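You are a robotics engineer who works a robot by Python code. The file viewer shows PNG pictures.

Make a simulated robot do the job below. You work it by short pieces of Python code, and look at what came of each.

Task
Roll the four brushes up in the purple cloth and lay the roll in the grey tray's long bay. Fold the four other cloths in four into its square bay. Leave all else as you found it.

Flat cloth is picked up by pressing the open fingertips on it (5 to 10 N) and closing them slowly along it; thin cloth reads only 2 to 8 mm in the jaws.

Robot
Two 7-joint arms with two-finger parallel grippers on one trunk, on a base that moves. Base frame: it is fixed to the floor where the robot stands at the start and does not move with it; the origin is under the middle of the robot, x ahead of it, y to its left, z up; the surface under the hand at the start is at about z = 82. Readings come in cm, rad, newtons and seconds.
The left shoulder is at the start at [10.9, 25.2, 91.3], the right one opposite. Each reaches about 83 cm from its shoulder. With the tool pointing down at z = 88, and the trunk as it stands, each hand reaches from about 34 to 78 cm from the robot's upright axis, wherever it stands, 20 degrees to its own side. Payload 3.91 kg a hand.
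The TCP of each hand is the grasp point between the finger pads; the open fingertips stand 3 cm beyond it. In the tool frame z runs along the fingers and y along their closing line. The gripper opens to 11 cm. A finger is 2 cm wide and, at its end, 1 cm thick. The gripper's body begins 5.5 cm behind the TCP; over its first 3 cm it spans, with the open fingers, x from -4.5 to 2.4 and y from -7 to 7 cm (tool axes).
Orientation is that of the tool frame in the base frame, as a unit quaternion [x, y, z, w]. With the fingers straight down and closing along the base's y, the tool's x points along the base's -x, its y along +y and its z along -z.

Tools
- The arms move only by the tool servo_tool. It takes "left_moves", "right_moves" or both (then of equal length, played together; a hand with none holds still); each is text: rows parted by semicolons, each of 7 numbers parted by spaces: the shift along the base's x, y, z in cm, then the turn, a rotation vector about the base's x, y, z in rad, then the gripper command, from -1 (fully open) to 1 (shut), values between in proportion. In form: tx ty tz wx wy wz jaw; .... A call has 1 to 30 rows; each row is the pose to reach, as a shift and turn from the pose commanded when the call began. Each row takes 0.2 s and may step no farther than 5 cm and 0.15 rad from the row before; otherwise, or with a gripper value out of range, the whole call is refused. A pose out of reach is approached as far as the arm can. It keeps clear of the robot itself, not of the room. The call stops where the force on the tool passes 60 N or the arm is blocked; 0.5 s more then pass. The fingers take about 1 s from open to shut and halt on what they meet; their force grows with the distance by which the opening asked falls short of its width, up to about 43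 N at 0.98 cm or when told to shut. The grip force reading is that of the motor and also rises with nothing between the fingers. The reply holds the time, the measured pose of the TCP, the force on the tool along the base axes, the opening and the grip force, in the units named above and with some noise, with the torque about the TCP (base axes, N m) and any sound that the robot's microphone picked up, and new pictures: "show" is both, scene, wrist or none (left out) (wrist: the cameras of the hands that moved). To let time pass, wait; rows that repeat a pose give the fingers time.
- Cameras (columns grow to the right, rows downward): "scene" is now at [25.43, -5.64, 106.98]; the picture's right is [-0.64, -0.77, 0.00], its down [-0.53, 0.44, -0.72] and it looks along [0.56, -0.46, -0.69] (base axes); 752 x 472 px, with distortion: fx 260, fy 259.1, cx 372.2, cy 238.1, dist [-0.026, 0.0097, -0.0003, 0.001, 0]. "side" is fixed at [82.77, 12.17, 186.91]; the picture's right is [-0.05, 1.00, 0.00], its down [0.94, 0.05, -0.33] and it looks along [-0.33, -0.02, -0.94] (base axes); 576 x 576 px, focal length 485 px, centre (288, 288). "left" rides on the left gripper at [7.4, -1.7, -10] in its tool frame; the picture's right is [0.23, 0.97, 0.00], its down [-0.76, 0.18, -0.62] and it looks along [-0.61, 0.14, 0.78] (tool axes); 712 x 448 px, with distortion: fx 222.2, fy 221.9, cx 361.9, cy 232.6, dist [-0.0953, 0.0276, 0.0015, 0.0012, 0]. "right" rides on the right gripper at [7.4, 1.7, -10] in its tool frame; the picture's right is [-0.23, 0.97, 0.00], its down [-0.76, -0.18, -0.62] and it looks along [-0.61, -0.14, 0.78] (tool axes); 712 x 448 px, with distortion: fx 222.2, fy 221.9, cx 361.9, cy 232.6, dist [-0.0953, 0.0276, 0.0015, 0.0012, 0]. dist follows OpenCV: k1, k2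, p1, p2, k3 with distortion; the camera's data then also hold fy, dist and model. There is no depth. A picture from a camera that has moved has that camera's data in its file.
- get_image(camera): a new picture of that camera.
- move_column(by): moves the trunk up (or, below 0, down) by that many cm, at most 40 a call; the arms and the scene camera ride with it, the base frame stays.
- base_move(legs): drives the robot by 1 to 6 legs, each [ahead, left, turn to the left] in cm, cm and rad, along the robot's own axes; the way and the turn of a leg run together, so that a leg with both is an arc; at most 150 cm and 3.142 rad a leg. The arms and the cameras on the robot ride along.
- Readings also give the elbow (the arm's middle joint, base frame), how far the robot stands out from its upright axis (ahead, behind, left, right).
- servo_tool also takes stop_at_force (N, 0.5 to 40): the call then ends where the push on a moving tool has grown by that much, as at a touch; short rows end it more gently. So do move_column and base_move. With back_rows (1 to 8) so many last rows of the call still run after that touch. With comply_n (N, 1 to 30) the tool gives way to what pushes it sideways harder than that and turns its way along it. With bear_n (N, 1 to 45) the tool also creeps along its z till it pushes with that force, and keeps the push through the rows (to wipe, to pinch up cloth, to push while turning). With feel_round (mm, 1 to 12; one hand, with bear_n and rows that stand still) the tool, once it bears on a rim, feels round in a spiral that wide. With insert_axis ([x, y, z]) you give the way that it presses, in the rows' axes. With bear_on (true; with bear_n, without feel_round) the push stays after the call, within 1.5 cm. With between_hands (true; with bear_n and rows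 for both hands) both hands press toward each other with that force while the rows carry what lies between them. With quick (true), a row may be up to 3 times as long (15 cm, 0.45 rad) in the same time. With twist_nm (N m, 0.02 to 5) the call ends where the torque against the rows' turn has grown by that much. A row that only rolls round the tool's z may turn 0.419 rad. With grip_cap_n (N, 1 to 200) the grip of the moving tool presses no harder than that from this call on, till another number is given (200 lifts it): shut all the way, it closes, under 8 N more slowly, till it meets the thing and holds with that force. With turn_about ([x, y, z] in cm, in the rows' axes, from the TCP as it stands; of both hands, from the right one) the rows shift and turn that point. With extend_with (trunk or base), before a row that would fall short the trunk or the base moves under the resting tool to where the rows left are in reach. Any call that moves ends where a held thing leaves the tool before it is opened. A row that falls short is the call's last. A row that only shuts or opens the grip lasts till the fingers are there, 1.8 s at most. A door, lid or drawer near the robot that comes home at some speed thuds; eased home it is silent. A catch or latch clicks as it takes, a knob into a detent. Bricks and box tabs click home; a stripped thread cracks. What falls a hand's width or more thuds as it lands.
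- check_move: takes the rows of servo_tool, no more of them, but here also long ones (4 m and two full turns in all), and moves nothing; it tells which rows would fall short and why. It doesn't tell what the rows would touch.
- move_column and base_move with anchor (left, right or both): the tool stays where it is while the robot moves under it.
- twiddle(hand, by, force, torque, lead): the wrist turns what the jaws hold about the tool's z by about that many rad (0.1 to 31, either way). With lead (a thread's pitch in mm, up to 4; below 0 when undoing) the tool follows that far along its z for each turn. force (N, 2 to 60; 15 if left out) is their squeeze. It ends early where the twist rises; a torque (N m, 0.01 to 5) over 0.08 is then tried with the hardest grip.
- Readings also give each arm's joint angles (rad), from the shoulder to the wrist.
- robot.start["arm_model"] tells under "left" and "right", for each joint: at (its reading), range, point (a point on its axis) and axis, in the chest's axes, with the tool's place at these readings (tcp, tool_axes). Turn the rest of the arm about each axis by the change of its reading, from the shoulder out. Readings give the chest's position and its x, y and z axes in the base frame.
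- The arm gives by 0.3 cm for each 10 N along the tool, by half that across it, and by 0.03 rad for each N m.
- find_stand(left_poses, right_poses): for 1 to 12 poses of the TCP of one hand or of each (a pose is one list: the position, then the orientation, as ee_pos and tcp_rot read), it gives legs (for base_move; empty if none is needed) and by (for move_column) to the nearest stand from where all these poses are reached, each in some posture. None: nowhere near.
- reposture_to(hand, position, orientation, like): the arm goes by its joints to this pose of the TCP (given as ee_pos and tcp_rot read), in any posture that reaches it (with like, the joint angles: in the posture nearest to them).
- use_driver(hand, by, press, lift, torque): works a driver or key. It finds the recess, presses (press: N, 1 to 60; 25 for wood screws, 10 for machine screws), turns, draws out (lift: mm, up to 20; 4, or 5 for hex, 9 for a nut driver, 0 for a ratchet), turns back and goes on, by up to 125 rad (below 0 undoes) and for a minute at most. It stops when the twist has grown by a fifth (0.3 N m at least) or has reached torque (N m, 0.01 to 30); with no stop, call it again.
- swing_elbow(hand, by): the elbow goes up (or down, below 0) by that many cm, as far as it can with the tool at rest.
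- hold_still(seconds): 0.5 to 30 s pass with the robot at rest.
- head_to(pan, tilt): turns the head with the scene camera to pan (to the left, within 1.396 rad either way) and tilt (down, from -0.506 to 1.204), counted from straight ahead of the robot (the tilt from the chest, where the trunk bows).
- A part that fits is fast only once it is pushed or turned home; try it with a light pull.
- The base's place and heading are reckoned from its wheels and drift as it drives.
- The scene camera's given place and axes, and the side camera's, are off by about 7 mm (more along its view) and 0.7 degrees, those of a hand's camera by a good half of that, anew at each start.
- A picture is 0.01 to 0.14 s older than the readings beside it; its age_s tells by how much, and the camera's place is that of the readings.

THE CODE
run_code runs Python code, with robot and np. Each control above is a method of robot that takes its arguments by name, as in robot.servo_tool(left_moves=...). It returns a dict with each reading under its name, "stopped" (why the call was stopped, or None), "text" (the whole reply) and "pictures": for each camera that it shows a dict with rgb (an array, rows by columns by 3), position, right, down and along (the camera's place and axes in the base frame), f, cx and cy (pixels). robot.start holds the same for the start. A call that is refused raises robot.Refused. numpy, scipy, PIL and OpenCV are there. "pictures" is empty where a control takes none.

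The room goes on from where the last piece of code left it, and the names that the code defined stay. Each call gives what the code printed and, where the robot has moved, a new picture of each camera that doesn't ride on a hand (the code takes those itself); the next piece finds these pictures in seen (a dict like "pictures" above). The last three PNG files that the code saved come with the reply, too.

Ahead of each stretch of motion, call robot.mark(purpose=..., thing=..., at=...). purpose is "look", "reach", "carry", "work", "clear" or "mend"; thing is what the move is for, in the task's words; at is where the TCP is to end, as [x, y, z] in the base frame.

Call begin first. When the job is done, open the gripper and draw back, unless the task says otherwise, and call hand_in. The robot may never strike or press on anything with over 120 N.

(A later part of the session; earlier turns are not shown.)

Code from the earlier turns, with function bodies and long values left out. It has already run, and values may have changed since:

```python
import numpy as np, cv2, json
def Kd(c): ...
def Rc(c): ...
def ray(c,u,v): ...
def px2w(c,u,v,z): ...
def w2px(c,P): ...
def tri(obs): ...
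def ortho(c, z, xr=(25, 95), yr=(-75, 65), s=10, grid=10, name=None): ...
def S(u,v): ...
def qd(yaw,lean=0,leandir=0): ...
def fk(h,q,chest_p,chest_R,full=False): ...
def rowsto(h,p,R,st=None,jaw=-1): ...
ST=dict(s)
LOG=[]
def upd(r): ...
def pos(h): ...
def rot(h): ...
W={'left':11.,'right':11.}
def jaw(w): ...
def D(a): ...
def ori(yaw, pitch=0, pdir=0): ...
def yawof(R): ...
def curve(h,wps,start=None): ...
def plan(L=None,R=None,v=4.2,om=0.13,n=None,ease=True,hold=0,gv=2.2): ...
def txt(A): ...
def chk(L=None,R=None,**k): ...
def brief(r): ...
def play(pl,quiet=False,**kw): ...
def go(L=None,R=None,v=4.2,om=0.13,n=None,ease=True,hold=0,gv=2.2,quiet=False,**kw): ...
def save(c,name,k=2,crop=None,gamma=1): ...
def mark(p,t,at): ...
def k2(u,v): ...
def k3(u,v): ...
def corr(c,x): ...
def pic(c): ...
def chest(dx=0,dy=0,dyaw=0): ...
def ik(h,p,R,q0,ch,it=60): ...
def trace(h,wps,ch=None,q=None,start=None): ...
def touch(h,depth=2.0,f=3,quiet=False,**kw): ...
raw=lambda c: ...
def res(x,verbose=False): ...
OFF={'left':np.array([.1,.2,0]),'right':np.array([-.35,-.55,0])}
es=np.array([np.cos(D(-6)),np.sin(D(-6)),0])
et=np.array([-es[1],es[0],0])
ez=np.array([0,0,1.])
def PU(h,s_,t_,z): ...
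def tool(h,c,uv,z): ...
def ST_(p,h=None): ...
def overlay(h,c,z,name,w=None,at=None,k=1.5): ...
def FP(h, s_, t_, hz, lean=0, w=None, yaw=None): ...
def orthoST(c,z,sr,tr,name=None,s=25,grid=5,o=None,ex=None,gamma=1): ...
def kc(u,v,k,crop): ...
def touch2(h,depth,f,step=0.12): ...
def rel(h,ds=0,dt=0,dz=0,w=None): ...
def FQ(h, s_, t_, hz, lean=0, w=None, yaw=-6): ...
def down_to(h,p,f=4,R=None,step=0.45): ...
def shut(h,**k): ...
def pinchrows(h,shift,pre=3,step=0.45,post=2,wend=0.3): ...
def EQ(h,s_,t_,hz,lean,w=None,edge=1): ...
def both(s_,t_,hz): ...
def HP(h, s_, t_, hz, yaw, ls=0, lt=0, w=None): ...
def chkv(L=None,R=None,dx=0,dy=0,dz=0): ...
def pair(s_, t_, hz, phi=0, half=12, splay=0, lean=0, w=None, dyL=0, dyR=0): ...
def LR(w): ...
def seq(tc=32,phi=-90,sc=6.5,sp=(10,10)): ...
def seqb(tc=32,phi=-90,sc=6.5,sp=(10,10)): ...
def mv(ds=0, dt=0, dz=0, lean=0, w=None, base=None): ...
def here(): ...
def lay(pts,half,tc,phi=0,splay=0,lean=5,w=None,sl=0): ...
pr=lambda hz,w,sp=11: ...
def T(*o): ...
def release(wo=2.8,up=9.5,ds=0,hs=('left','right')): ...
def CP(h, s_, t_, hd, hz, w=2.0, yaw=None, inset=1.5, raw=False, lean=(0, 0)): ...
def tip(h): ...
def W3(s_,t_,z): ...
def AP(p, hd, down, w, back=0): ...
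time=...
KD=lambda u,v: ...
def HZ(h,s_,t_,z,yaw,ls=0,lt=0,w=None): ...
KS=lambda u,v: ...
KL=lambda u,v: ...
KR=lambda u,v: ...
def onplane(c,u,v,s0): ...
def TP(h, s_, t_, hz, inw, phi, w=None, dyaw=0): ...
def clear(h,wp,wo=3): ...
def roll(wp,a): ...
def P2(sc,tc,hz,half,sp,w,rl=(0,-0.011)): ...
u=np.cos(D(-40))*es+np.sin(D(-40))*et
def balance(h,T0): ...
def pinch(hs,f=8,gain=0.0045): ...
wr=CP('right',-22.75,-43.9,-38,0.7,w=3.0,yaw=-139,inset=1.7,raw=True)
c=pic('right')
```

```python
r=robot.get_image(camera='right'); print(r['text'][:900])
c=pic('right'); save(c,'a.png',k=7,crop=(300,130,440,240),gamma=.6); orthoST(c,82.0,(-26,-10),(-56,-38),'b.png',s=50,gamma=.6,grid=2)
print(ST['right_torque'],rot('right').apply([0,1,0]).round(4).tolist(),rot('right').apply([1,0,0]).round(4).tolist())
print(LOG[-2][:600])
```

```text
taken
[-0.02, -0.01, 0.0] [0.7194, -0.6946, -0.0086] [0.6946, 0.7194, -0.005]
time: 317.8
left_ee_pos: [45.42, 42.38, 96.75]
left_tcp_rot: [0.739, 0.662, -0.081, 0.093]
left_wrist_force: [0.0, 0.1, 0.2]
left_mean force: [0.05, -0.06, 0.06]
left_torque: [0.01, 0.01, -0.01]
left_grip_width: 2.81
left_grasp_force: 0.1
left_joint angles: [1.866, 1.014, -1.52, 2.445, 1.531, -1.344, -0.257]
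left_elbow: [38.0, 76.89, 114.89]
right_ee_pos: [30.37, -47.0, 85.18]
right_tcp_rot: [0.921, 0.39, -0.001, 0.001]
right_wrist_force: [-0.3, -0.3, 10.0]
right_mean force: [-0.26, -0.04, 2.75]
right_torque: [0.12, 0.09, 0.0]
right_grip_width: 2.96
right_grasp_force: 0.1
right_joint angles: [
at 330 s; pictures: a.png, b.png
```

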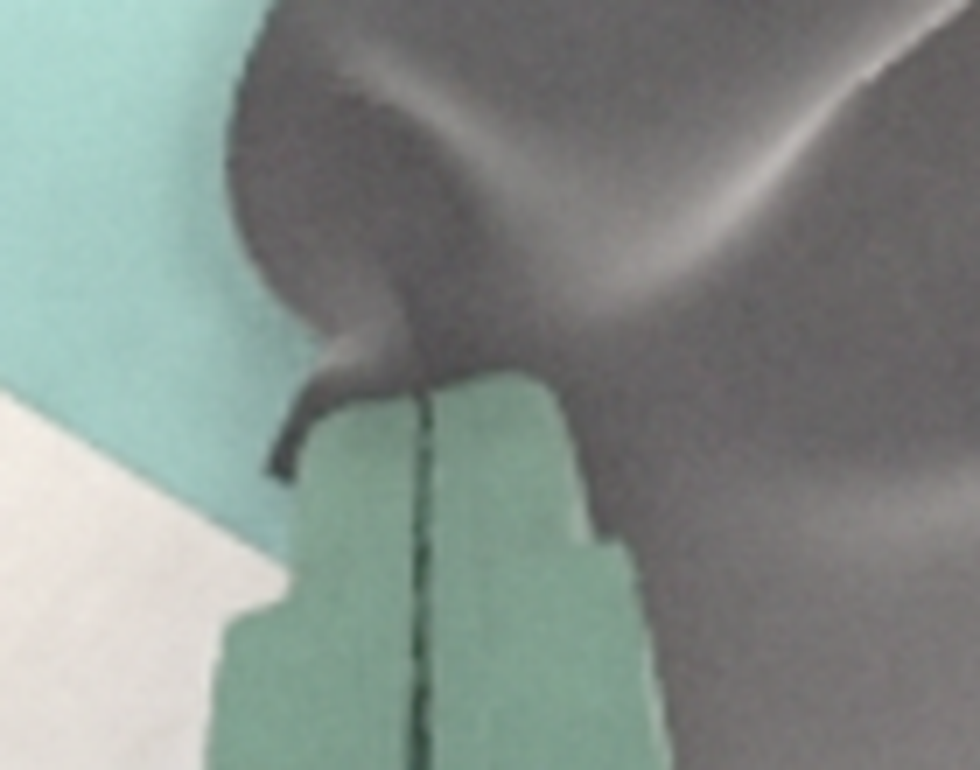

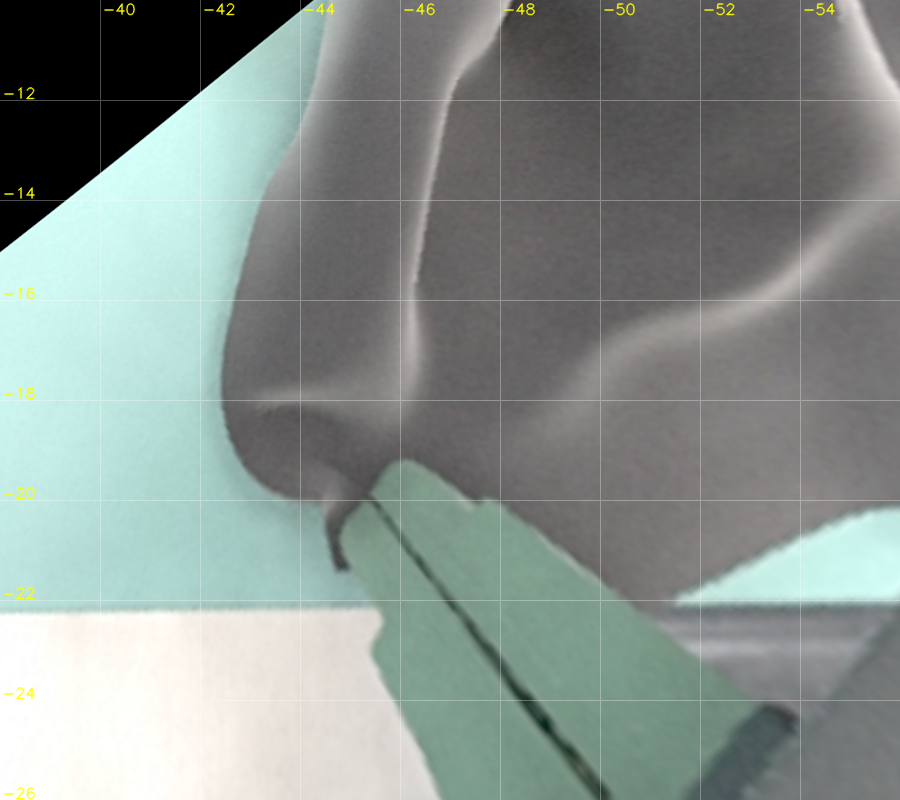

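```python
mark('mend','black cloth',pos('right')+[0,0,3])
r=play({'right':np.array([rel('right',w=0)]*2+[rel('right',0.1*z,0,z,0) for z in(0.5,1.5,2.5,3.2)])})
c=pic('right'); save(c,'a.png',k=3,crop=(200,60,520,320),gamma=.7); save(pic('side'),'b.png',k=8,crop=(0,160,110,290),gamma=.6)
```

```text
t=331.4 stopped=None
  L p=[45.44 42.3  96.75] yaw=-96.5 F=[0.  0.1 0.3] w=2.81 g=0.2 q=[ 1.87  1.01 -1.52  2.44  1.53 -1.34 -0.26] el=[ 38.  77. 115.]
  R p=[ 30.65 -47.05  88.12] yaw=-134.0 F=[-0.3  0.1  0. ] w=0.00 g=0.2 q=[ 1.53  1.99 -1.68  1.57 -1.37  1.08 -1.29] el=[  8. -32. 121.]
  right joints allow a turn about the tool's z of: [4.363, -1.745]
at 331 s; pictures: scene, side, a.png, b.png
```

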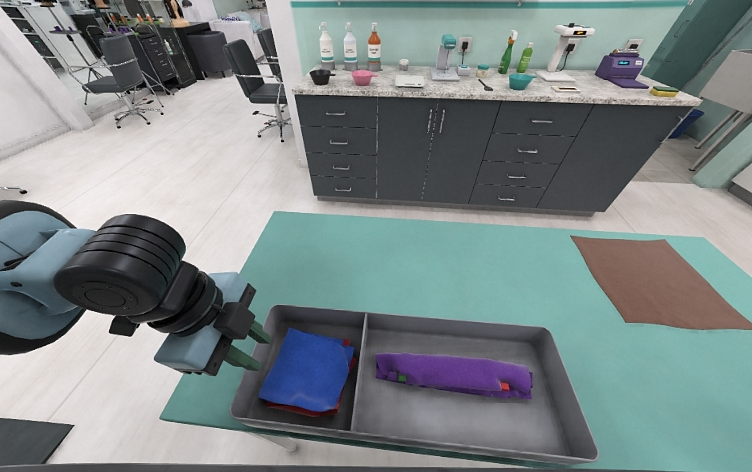

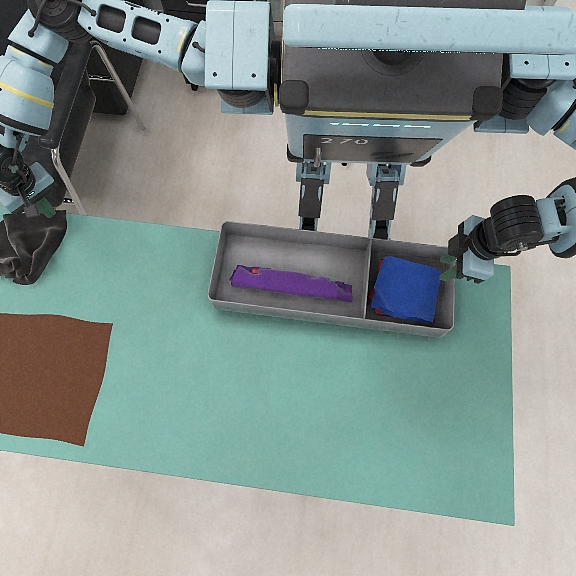

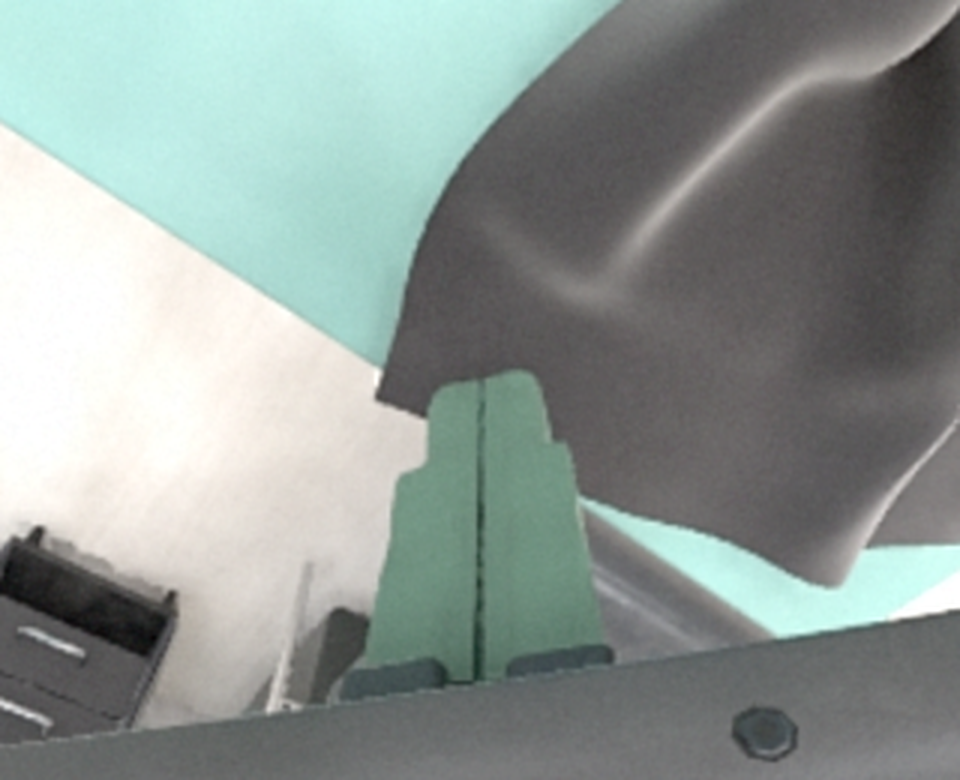

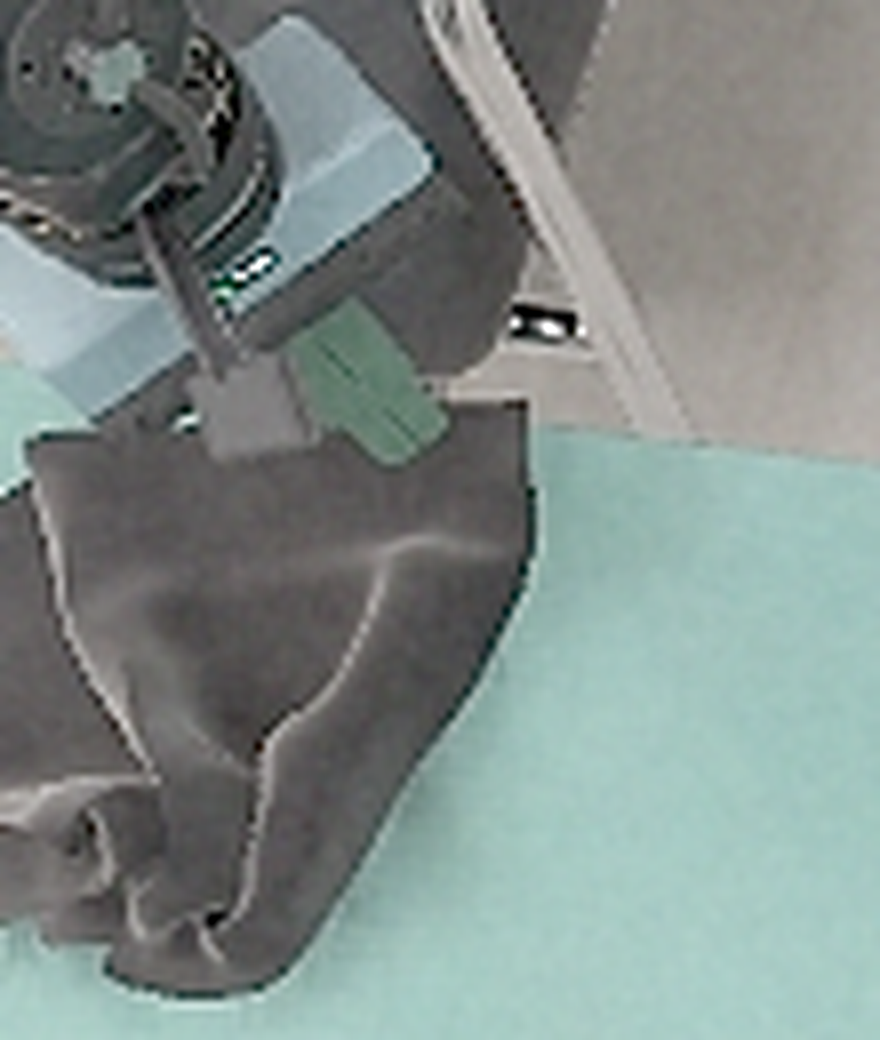

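```python
c=pic('right'); orthoST(c,82.1,(-26,-10),(-56,-38),'b.png',s=50,gamma=.6,grid=2)
print(ST_(tip('right')))
def RAW(h,s_,t_): return s_-OFF[h]@es,t_-OFF[h]@et
wr=HP('right',*RAW('right',-20.0,-45.0),2.0,-276,0,0,2.6)
chkv(R=[(pos('right'),ori(-205),1),wr,HP('right',*RAW('right',-20.0,-45.0),0,-276,0,0,2.6),HP('right',-14,-42,18,-255),HP('right',-2,-22,33,-215,15,0),HP('right',8,2,37,-185,25,10),HP('right',10,20,37,-160,25,15)][:3])
```

```text
[-20.   -45.88  85.12]
(0, 0, 0) every row is in reach
at 331 s; pictures: scene, side, b.png
```

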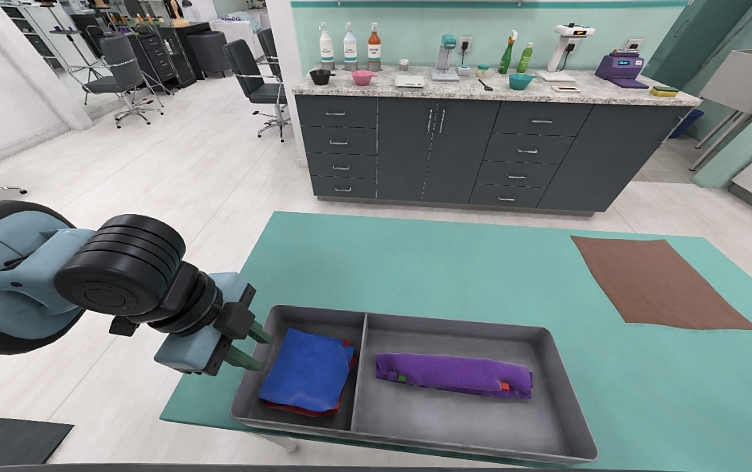

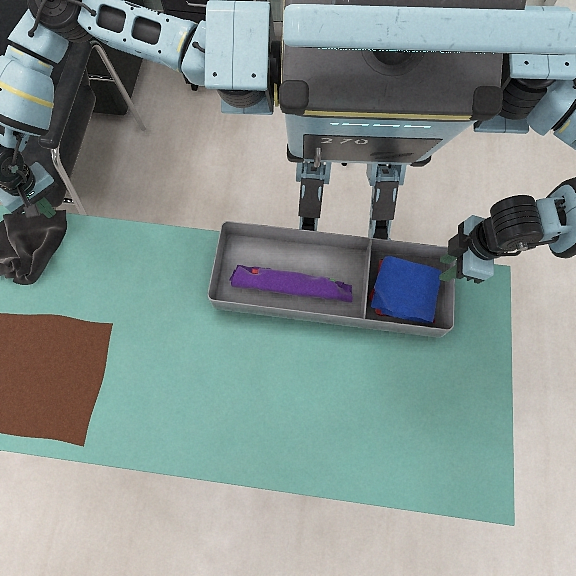

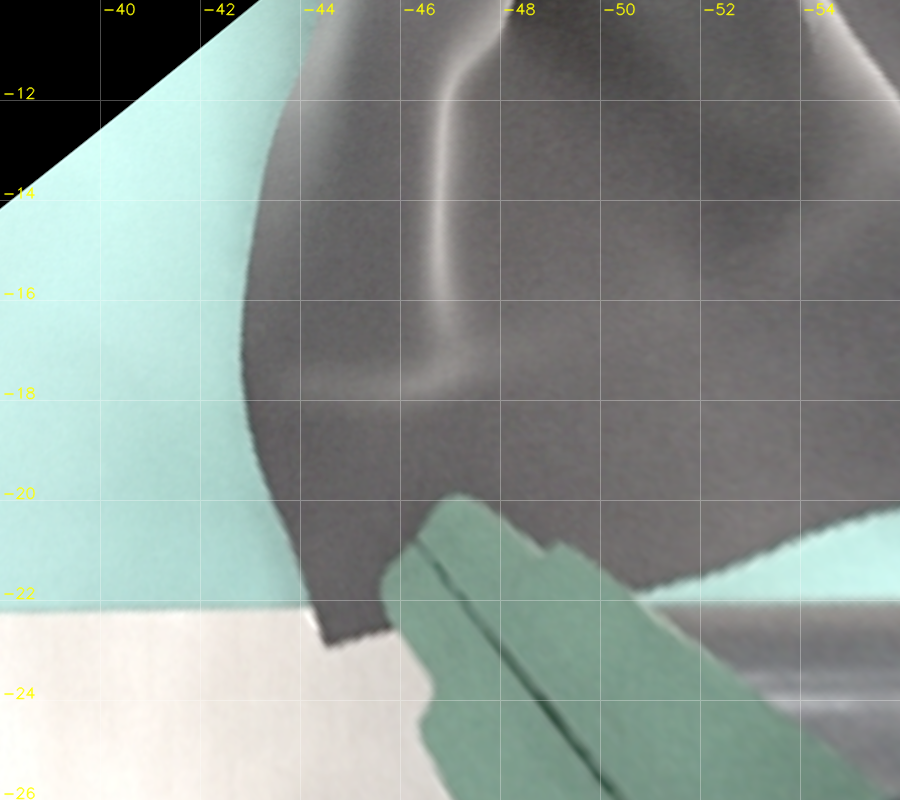

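```python
w1=HP('right',*RAW('right',-19.93,-44.8),2.2,-259,0,0,2.6)
mark('mend','black cloth',w1[0])
go(R=[w1],om=.135,quiet=True)
c=pic('right'); orthoST(c,82.1,(-26,-10),(-56,-38),'b.png',s=50,gamma=.6,grid=2); save(c,'a.png',k=3,crop=(200,60,520,320),gamma=.7); print(ST_(tip('right')),ST['right_torque'])
```

```text
[-19.9  -44.82  83.91] [-0.01, -0.03, -0.01]
at 335 s; pictures: scene, side, b.png, a.png
```

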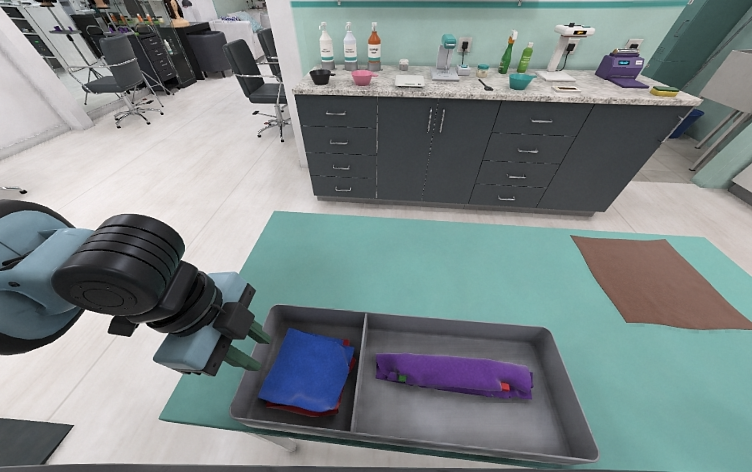

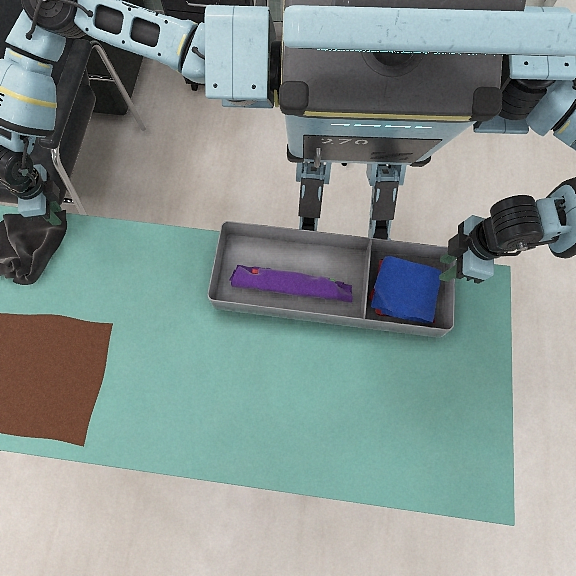

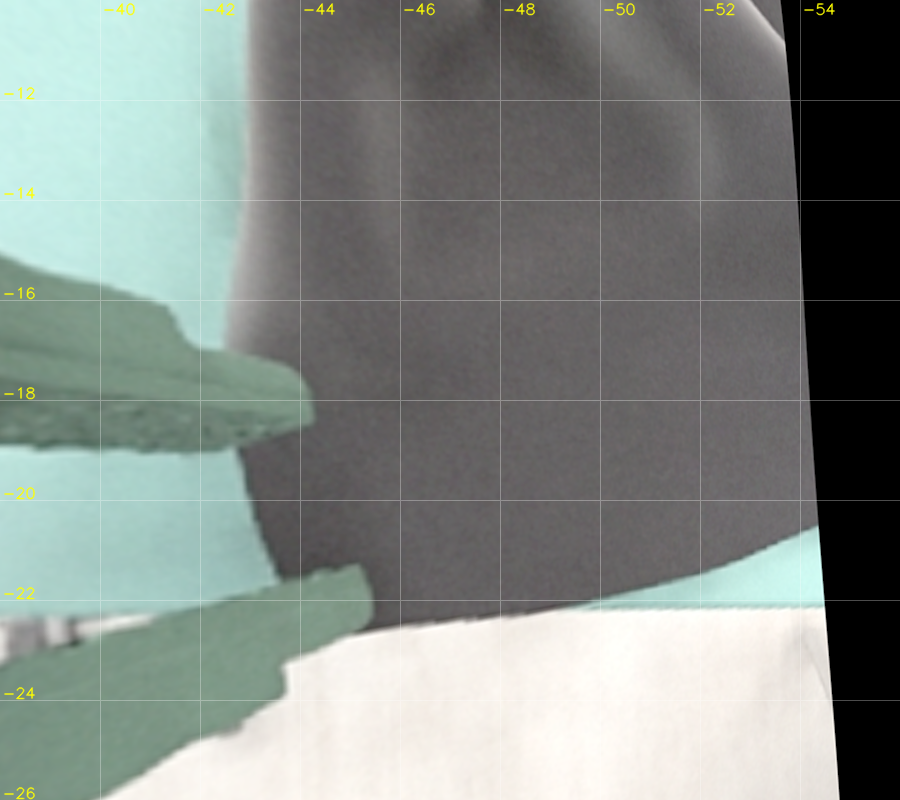

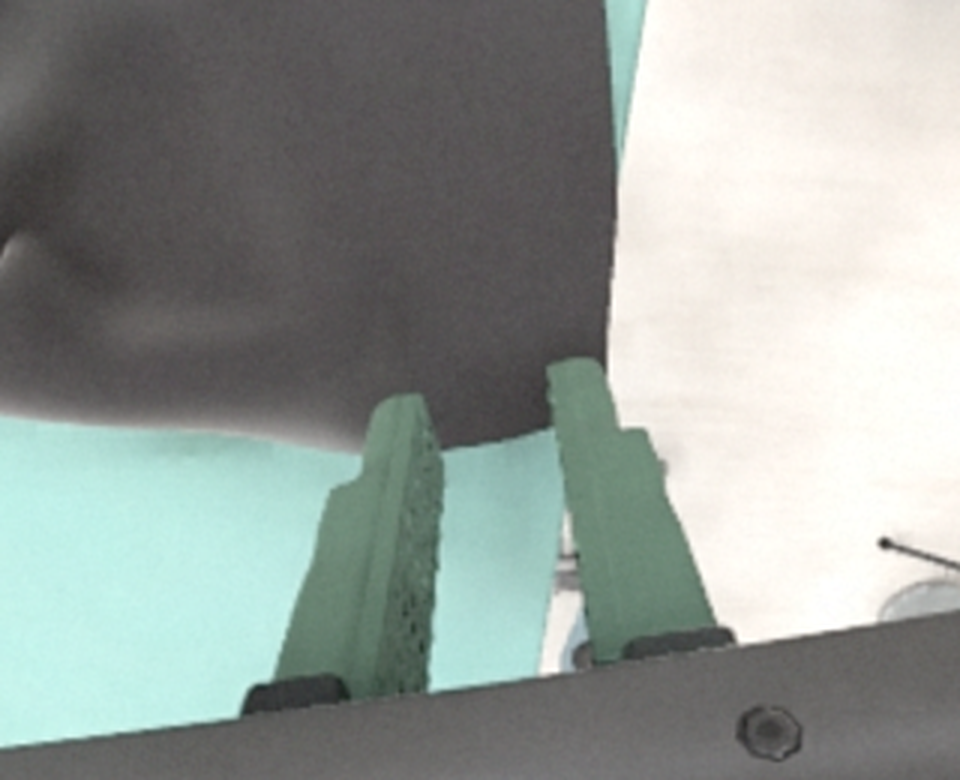

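```python
def pinch(hs,f=8,gain=0.0045,shift=None,wend=0.3):
    T0={h:np.array(ST[h+'_torque']) for h in hs}
    play({h:np.array([rel(h)]*3) for h in hs},bear_n=f,quiet=True)
    A={}
    for h in hs:
        off,ax=balance(h,T0[h]); a=np.clip(gain*off/(W[h]/2+.5)*2.5,-.016,.016); print(h,'F',ST[h+'_wrist_force'],'load centre',round(off,2),'roll',round(a,4))
        A[h]=pinchrows(h,(shift or {}).get(h,[0,0,0]),pre=1,post=1); A[h][:,3:6]=a*ax
    return play(A,bear_n=f)
wr=HP('right',*RAW('right',-19.9,-44.65),0.7,-259,0,0,2.6)
mark('mend','black cloth',wr[0])
go(R=[wr],v=1.5,quiet=True)
u=np.cos(D(17))*es+np.sin(D(17))*et; print(rot('right').apply([0,1,0]),u)
r=pinch(['right'],f=7,shift={'right':1.15*u})
c=pic('right'); save(c,'a.png',k=5,crop=(260,100,470,260),gamma=.6)
```

```text
[-0.98 -0.19  0.  ] [0.98 0.19 0.  ]
right F [0.0, 0.6, 9.4] load centre 1.79 roll 0.0112
t=338.5 stopped=None
  L p=[45.42 42.33 96.73] yaw=-96.5 F=[0.4 0.1 0.2] w=2.81 g=0.0 q=[ 1.87  1.01 -1.52  2.44  1.53 -1.35 -0.26] el=[ 38.  77. 115.]
  R p=[ 31.87 -45.61  85.26] yaw=100.9 F=[-1.5 -1.3  7.5] w=0.19 g=43.1 q=[ 1.34  1.94 -1.62  1.59 -1.32  0.93  0.95] el=[ 11. -32. 122.]
  right joints allow a turn about the tool's z of: [2.094, -3.84]
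at 338 s; pictures: scene, side, a.png
```

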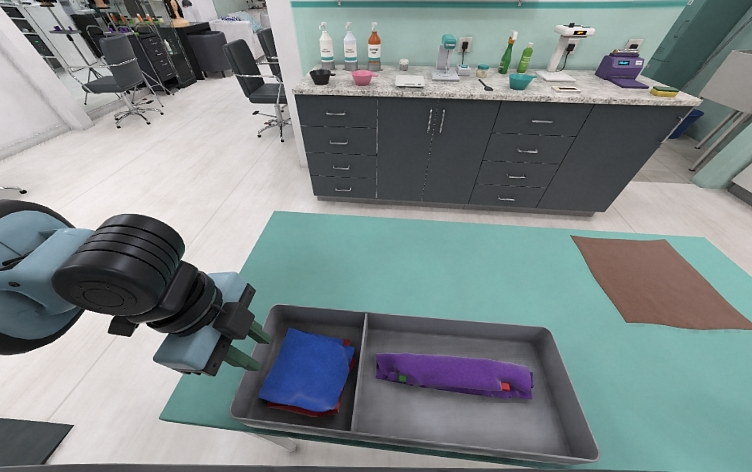

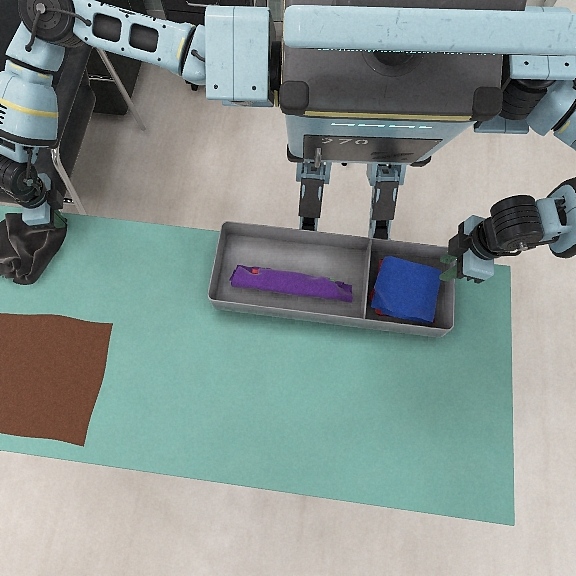

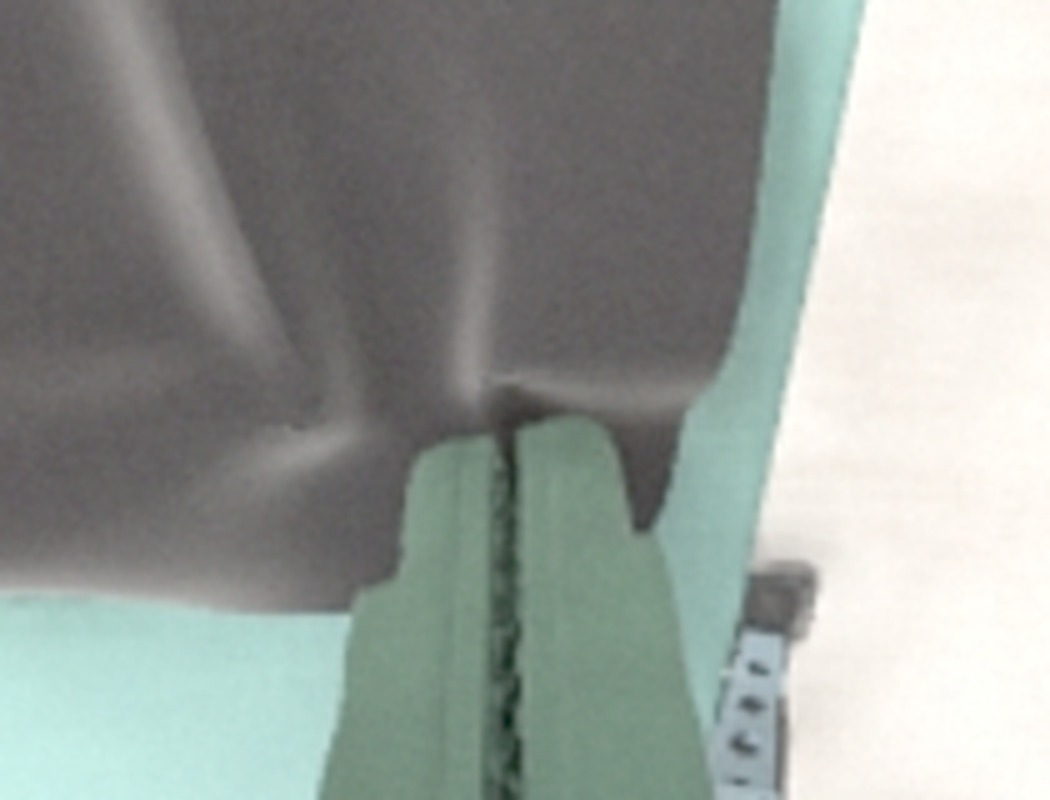

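```python
R_=[HP('right',-16,-43,15,-250),HP('right',-8,-31,30,-225,8,0),HP('right',2,-14,37,-195,18,0),HP('right',9,3,38,-165,20,12),HP('right',10.5,20,38,-140,15,25)]
L_=[HP('left',-13,43.3,13,-97,2,-14),HP('left',-9,44,15,-98,3,-17),HP('left',-3,45,16,-101,3,-25),HP('left',3,44,17,-104,0,-35),HP('left',7,41,17.5,-108,-5,-48)]
# turns over 180 deg from the start: none here (max 119)
rr=chk(L=L_,R=R_)
if 'every row' in rr['text']:
    mark('carry','black cloth',R_[-1][0])
    r=go(L=L_,R=R_)
    time.sleep(2.5)
    cd=pic('side'); cr=pic('right'); cl=pic('left'); cs=pic('scene')
    save(cl,'a.png',k=2,gamma=.6); save(cr,'b.png',k=2,gamma=.7); save(cs,'c.png',k=5,crop=(330,100,510,300),gamma=.5)
```

```text
24 rows: every row is in reach
t=344.5 stopped=None
  L p=[ 67.06  39.46 101.2 ] yaw=-111.1 F=[-0.1 -0.3  1. ] w=2.81 g=0.1 q=[ 1.73  0.73 -1.27  1.44  2.13 -1.3  -1.27] el=[ 44.  70. 111.]
  R p=[ 66.69  13.91 122.  ] yaw=-141.5 F=[-0.9 -0.4 -0.2] w=0.19 g=25.7 q=[-0.41  2.56  1.15  1.61 -0.94  1.09  0.2 ] el=[ 40. -16. 136.]
  left joints allow a turn about the tool's z of: [1.745, -4.712]
  right joints allow a turn about the tool's z of: [2.793, -3.316]
at 347 s; pictures: scene, side, a.png, b.png, c.png
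```

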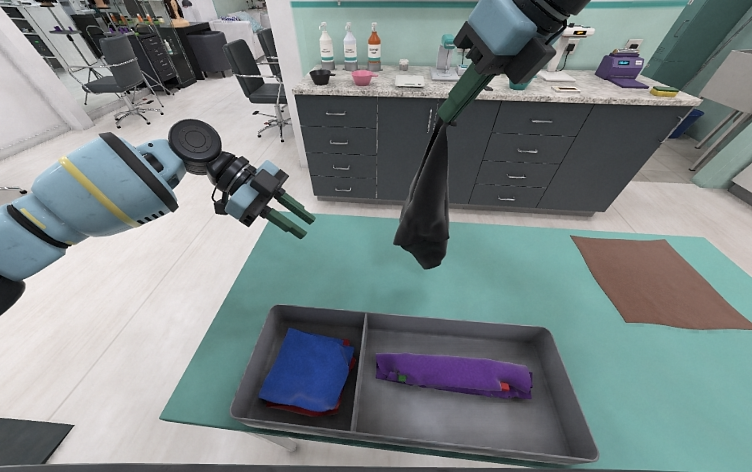

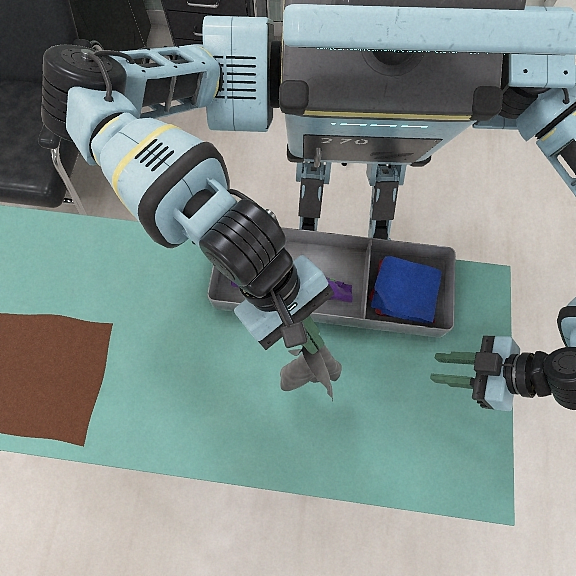

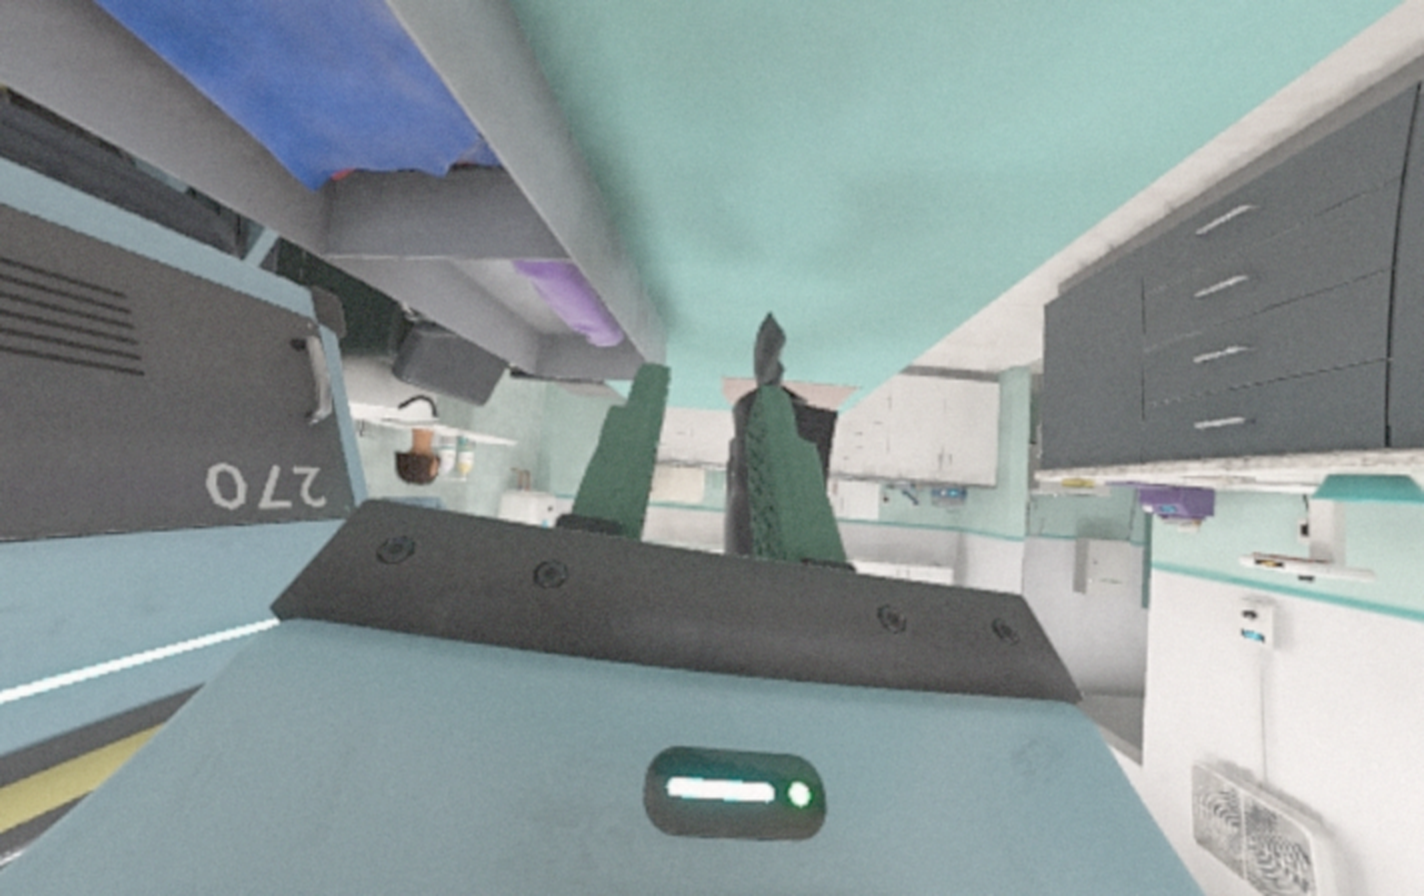

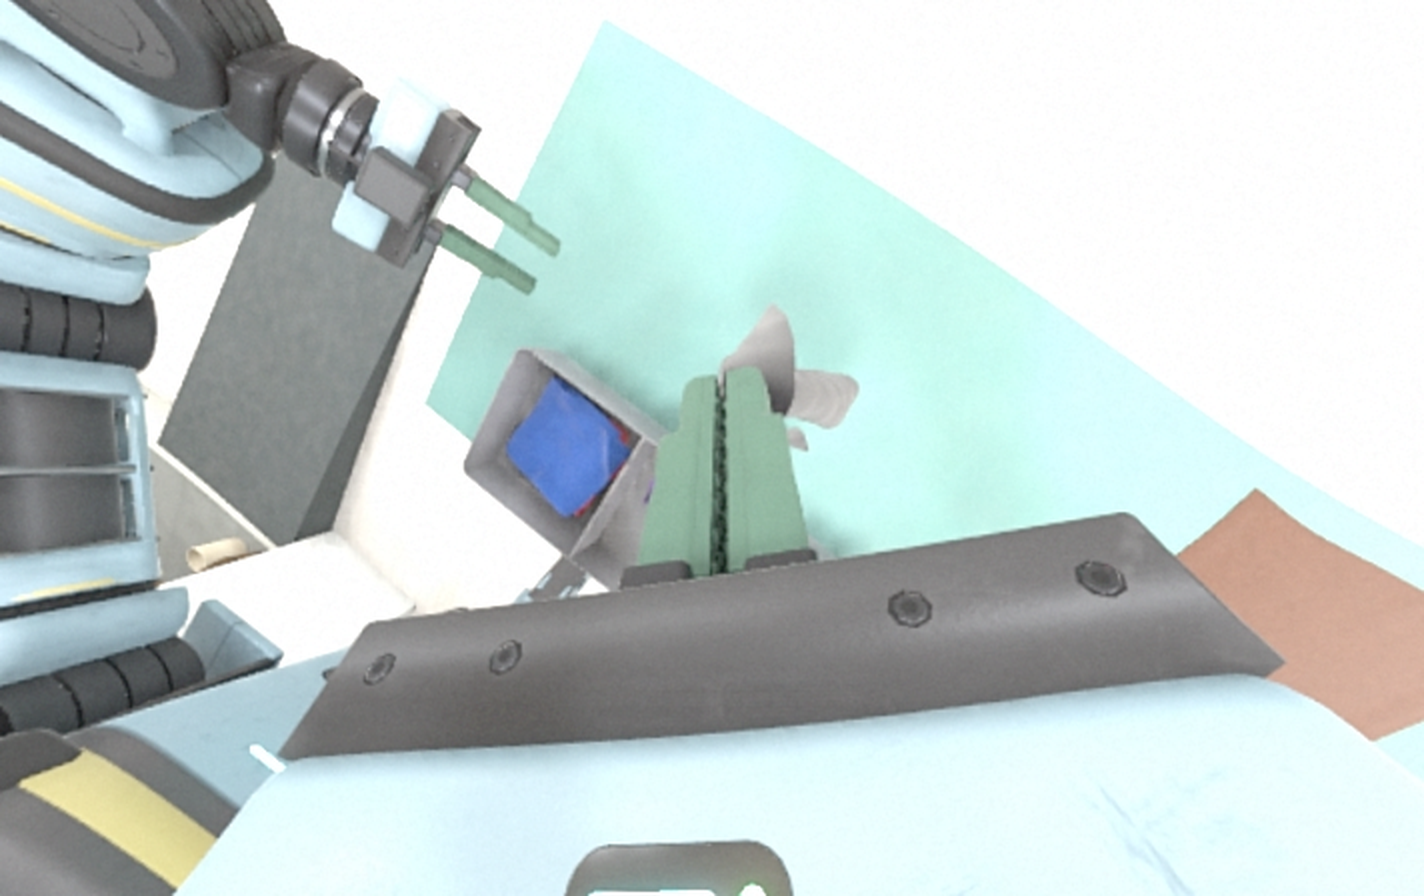

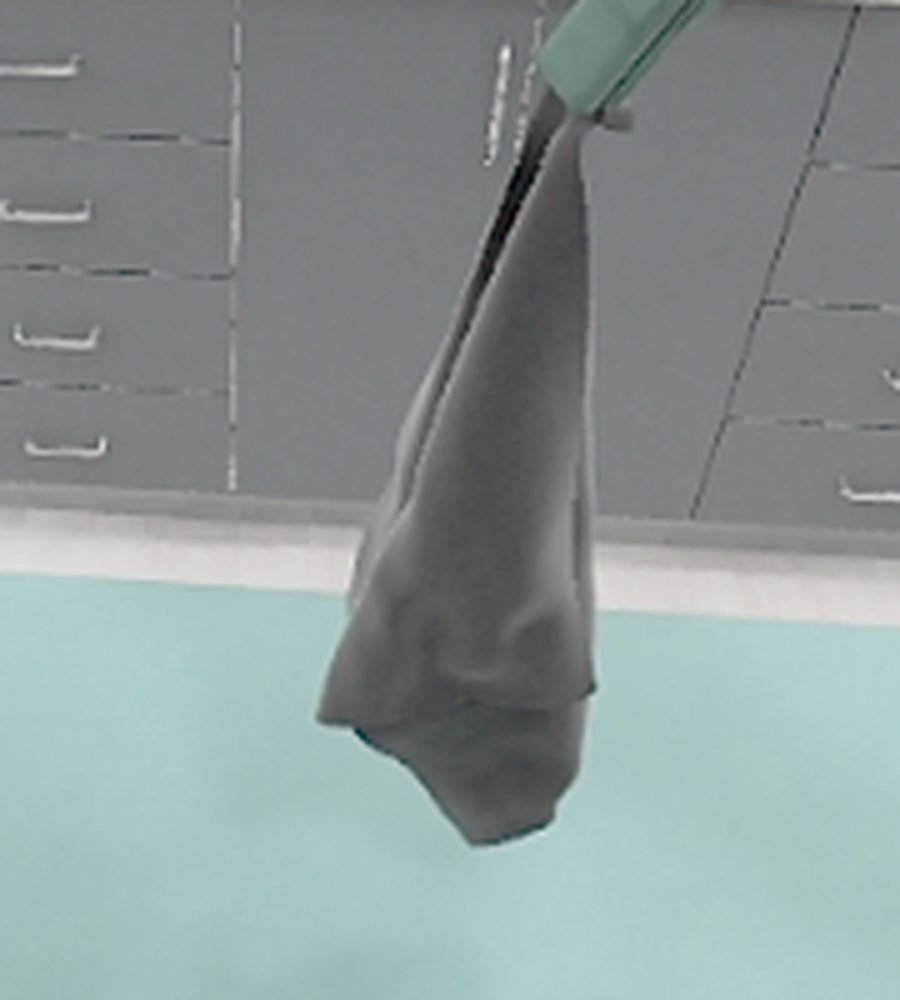

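```python
print(ST['right_joint angles'])
chkv(R=[HP('right',4,26,28,-186,20,10),HP('right',15.6,26,10.5,-186,15,10),HP('right',4.5,26,3.5,-186,25,0)])
q0=np.array(ST['right_joint angles']); ch=chest(); p0,R0=fk('right',q0,*ch)
def sim(wp,like):
    q,e,el=ik('right',wp[0],wp[1],like,ch,100); P=[];tl=[]
    for u in np.linspace(0,1,21):
        p,R=fk('right',q0+u*(q-q0),*ch); P.append(p); tl.append(np.degrees(np.arccos(-R[2,2])))
    P=np.array(P); d=wp[0]-p0; L=max(np.linalg.norm(d),1e-6); k=np.clip((P-p0)@d/L**2,0,1); dev=np.linalg.norm(P-p0-k[:,None]*d,axis=1).max()
    print('q',q.round(2),'err %.1f'%e,'dev %.0f'%dev,'zmin %.0f zmax %.0f'%(P[:,2].min(),P[:,2].max()),'tilt max %.0f'%max(tl),'mid',P[10].round()); return q
sim((pos('right'),rot('right')),[2.1,.5,-1.1,1.5,-1.4,1.7,0.2])
for s_,t_ in[(8,5),(4,-5),(0,-12)]: sim(HP('right',s_,t_,38,-150,20,20),[2.1,1.0,-1.1,1.7,-1.4,1.6,0.2])
save(cd,'a.png',k=9,crop=(262,315,362,415),gamma=.8); save(cr,'b.png',k=8,crop=(340,135,450,240),gamma=1.6); save(cl,'c.png',k=7,crop=(340,140,440,285),gamma=.5)
```

```text
[-0.41, 2.562, 1.154, 1.609, -0.941, 1.091, 0.197]
(0, 0, 0) right hand would fall short: row 1, 2, 3 (row 1: joint 2 at its end (1 is at the shoulder); short by 7.6 cm and 0.436 rad; another posture of the arm reaches the last pose; with extend_with the robot looks for a place from which the rows are in reach)
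q [ 2.12  0.57 -1.1   1.61 -1.5   1.61  0.39] err 0.0 dev 44 zmin 114 zmax 130 tilt max 47 mid [ 60. -29. 119.]
q [ 2.16  0.96 -1.11  1.84 -1.41  1.65  0.42] err 0.0 dev 27 zmin 118 zmax 130 tilt max 40 mid [ 56. -27. 123.]
q [ 2.14  1.24 -1.04  1.91 -1.3   1.7   0.24] err 0.0 dev 17 zmin 120 zmax 131 tilt max 36 mid [ 54. -26. 127.]
q [ 2.12  1.45 -0.99  1.93 -1.21  1.74  0.08] err 0.0 dev 11 zmin 122 zmax 132 tilt max 34 mid [ 52. -25. 129.]
at 350 s; pictures: scene, side, a.png, b.png, c.png
```

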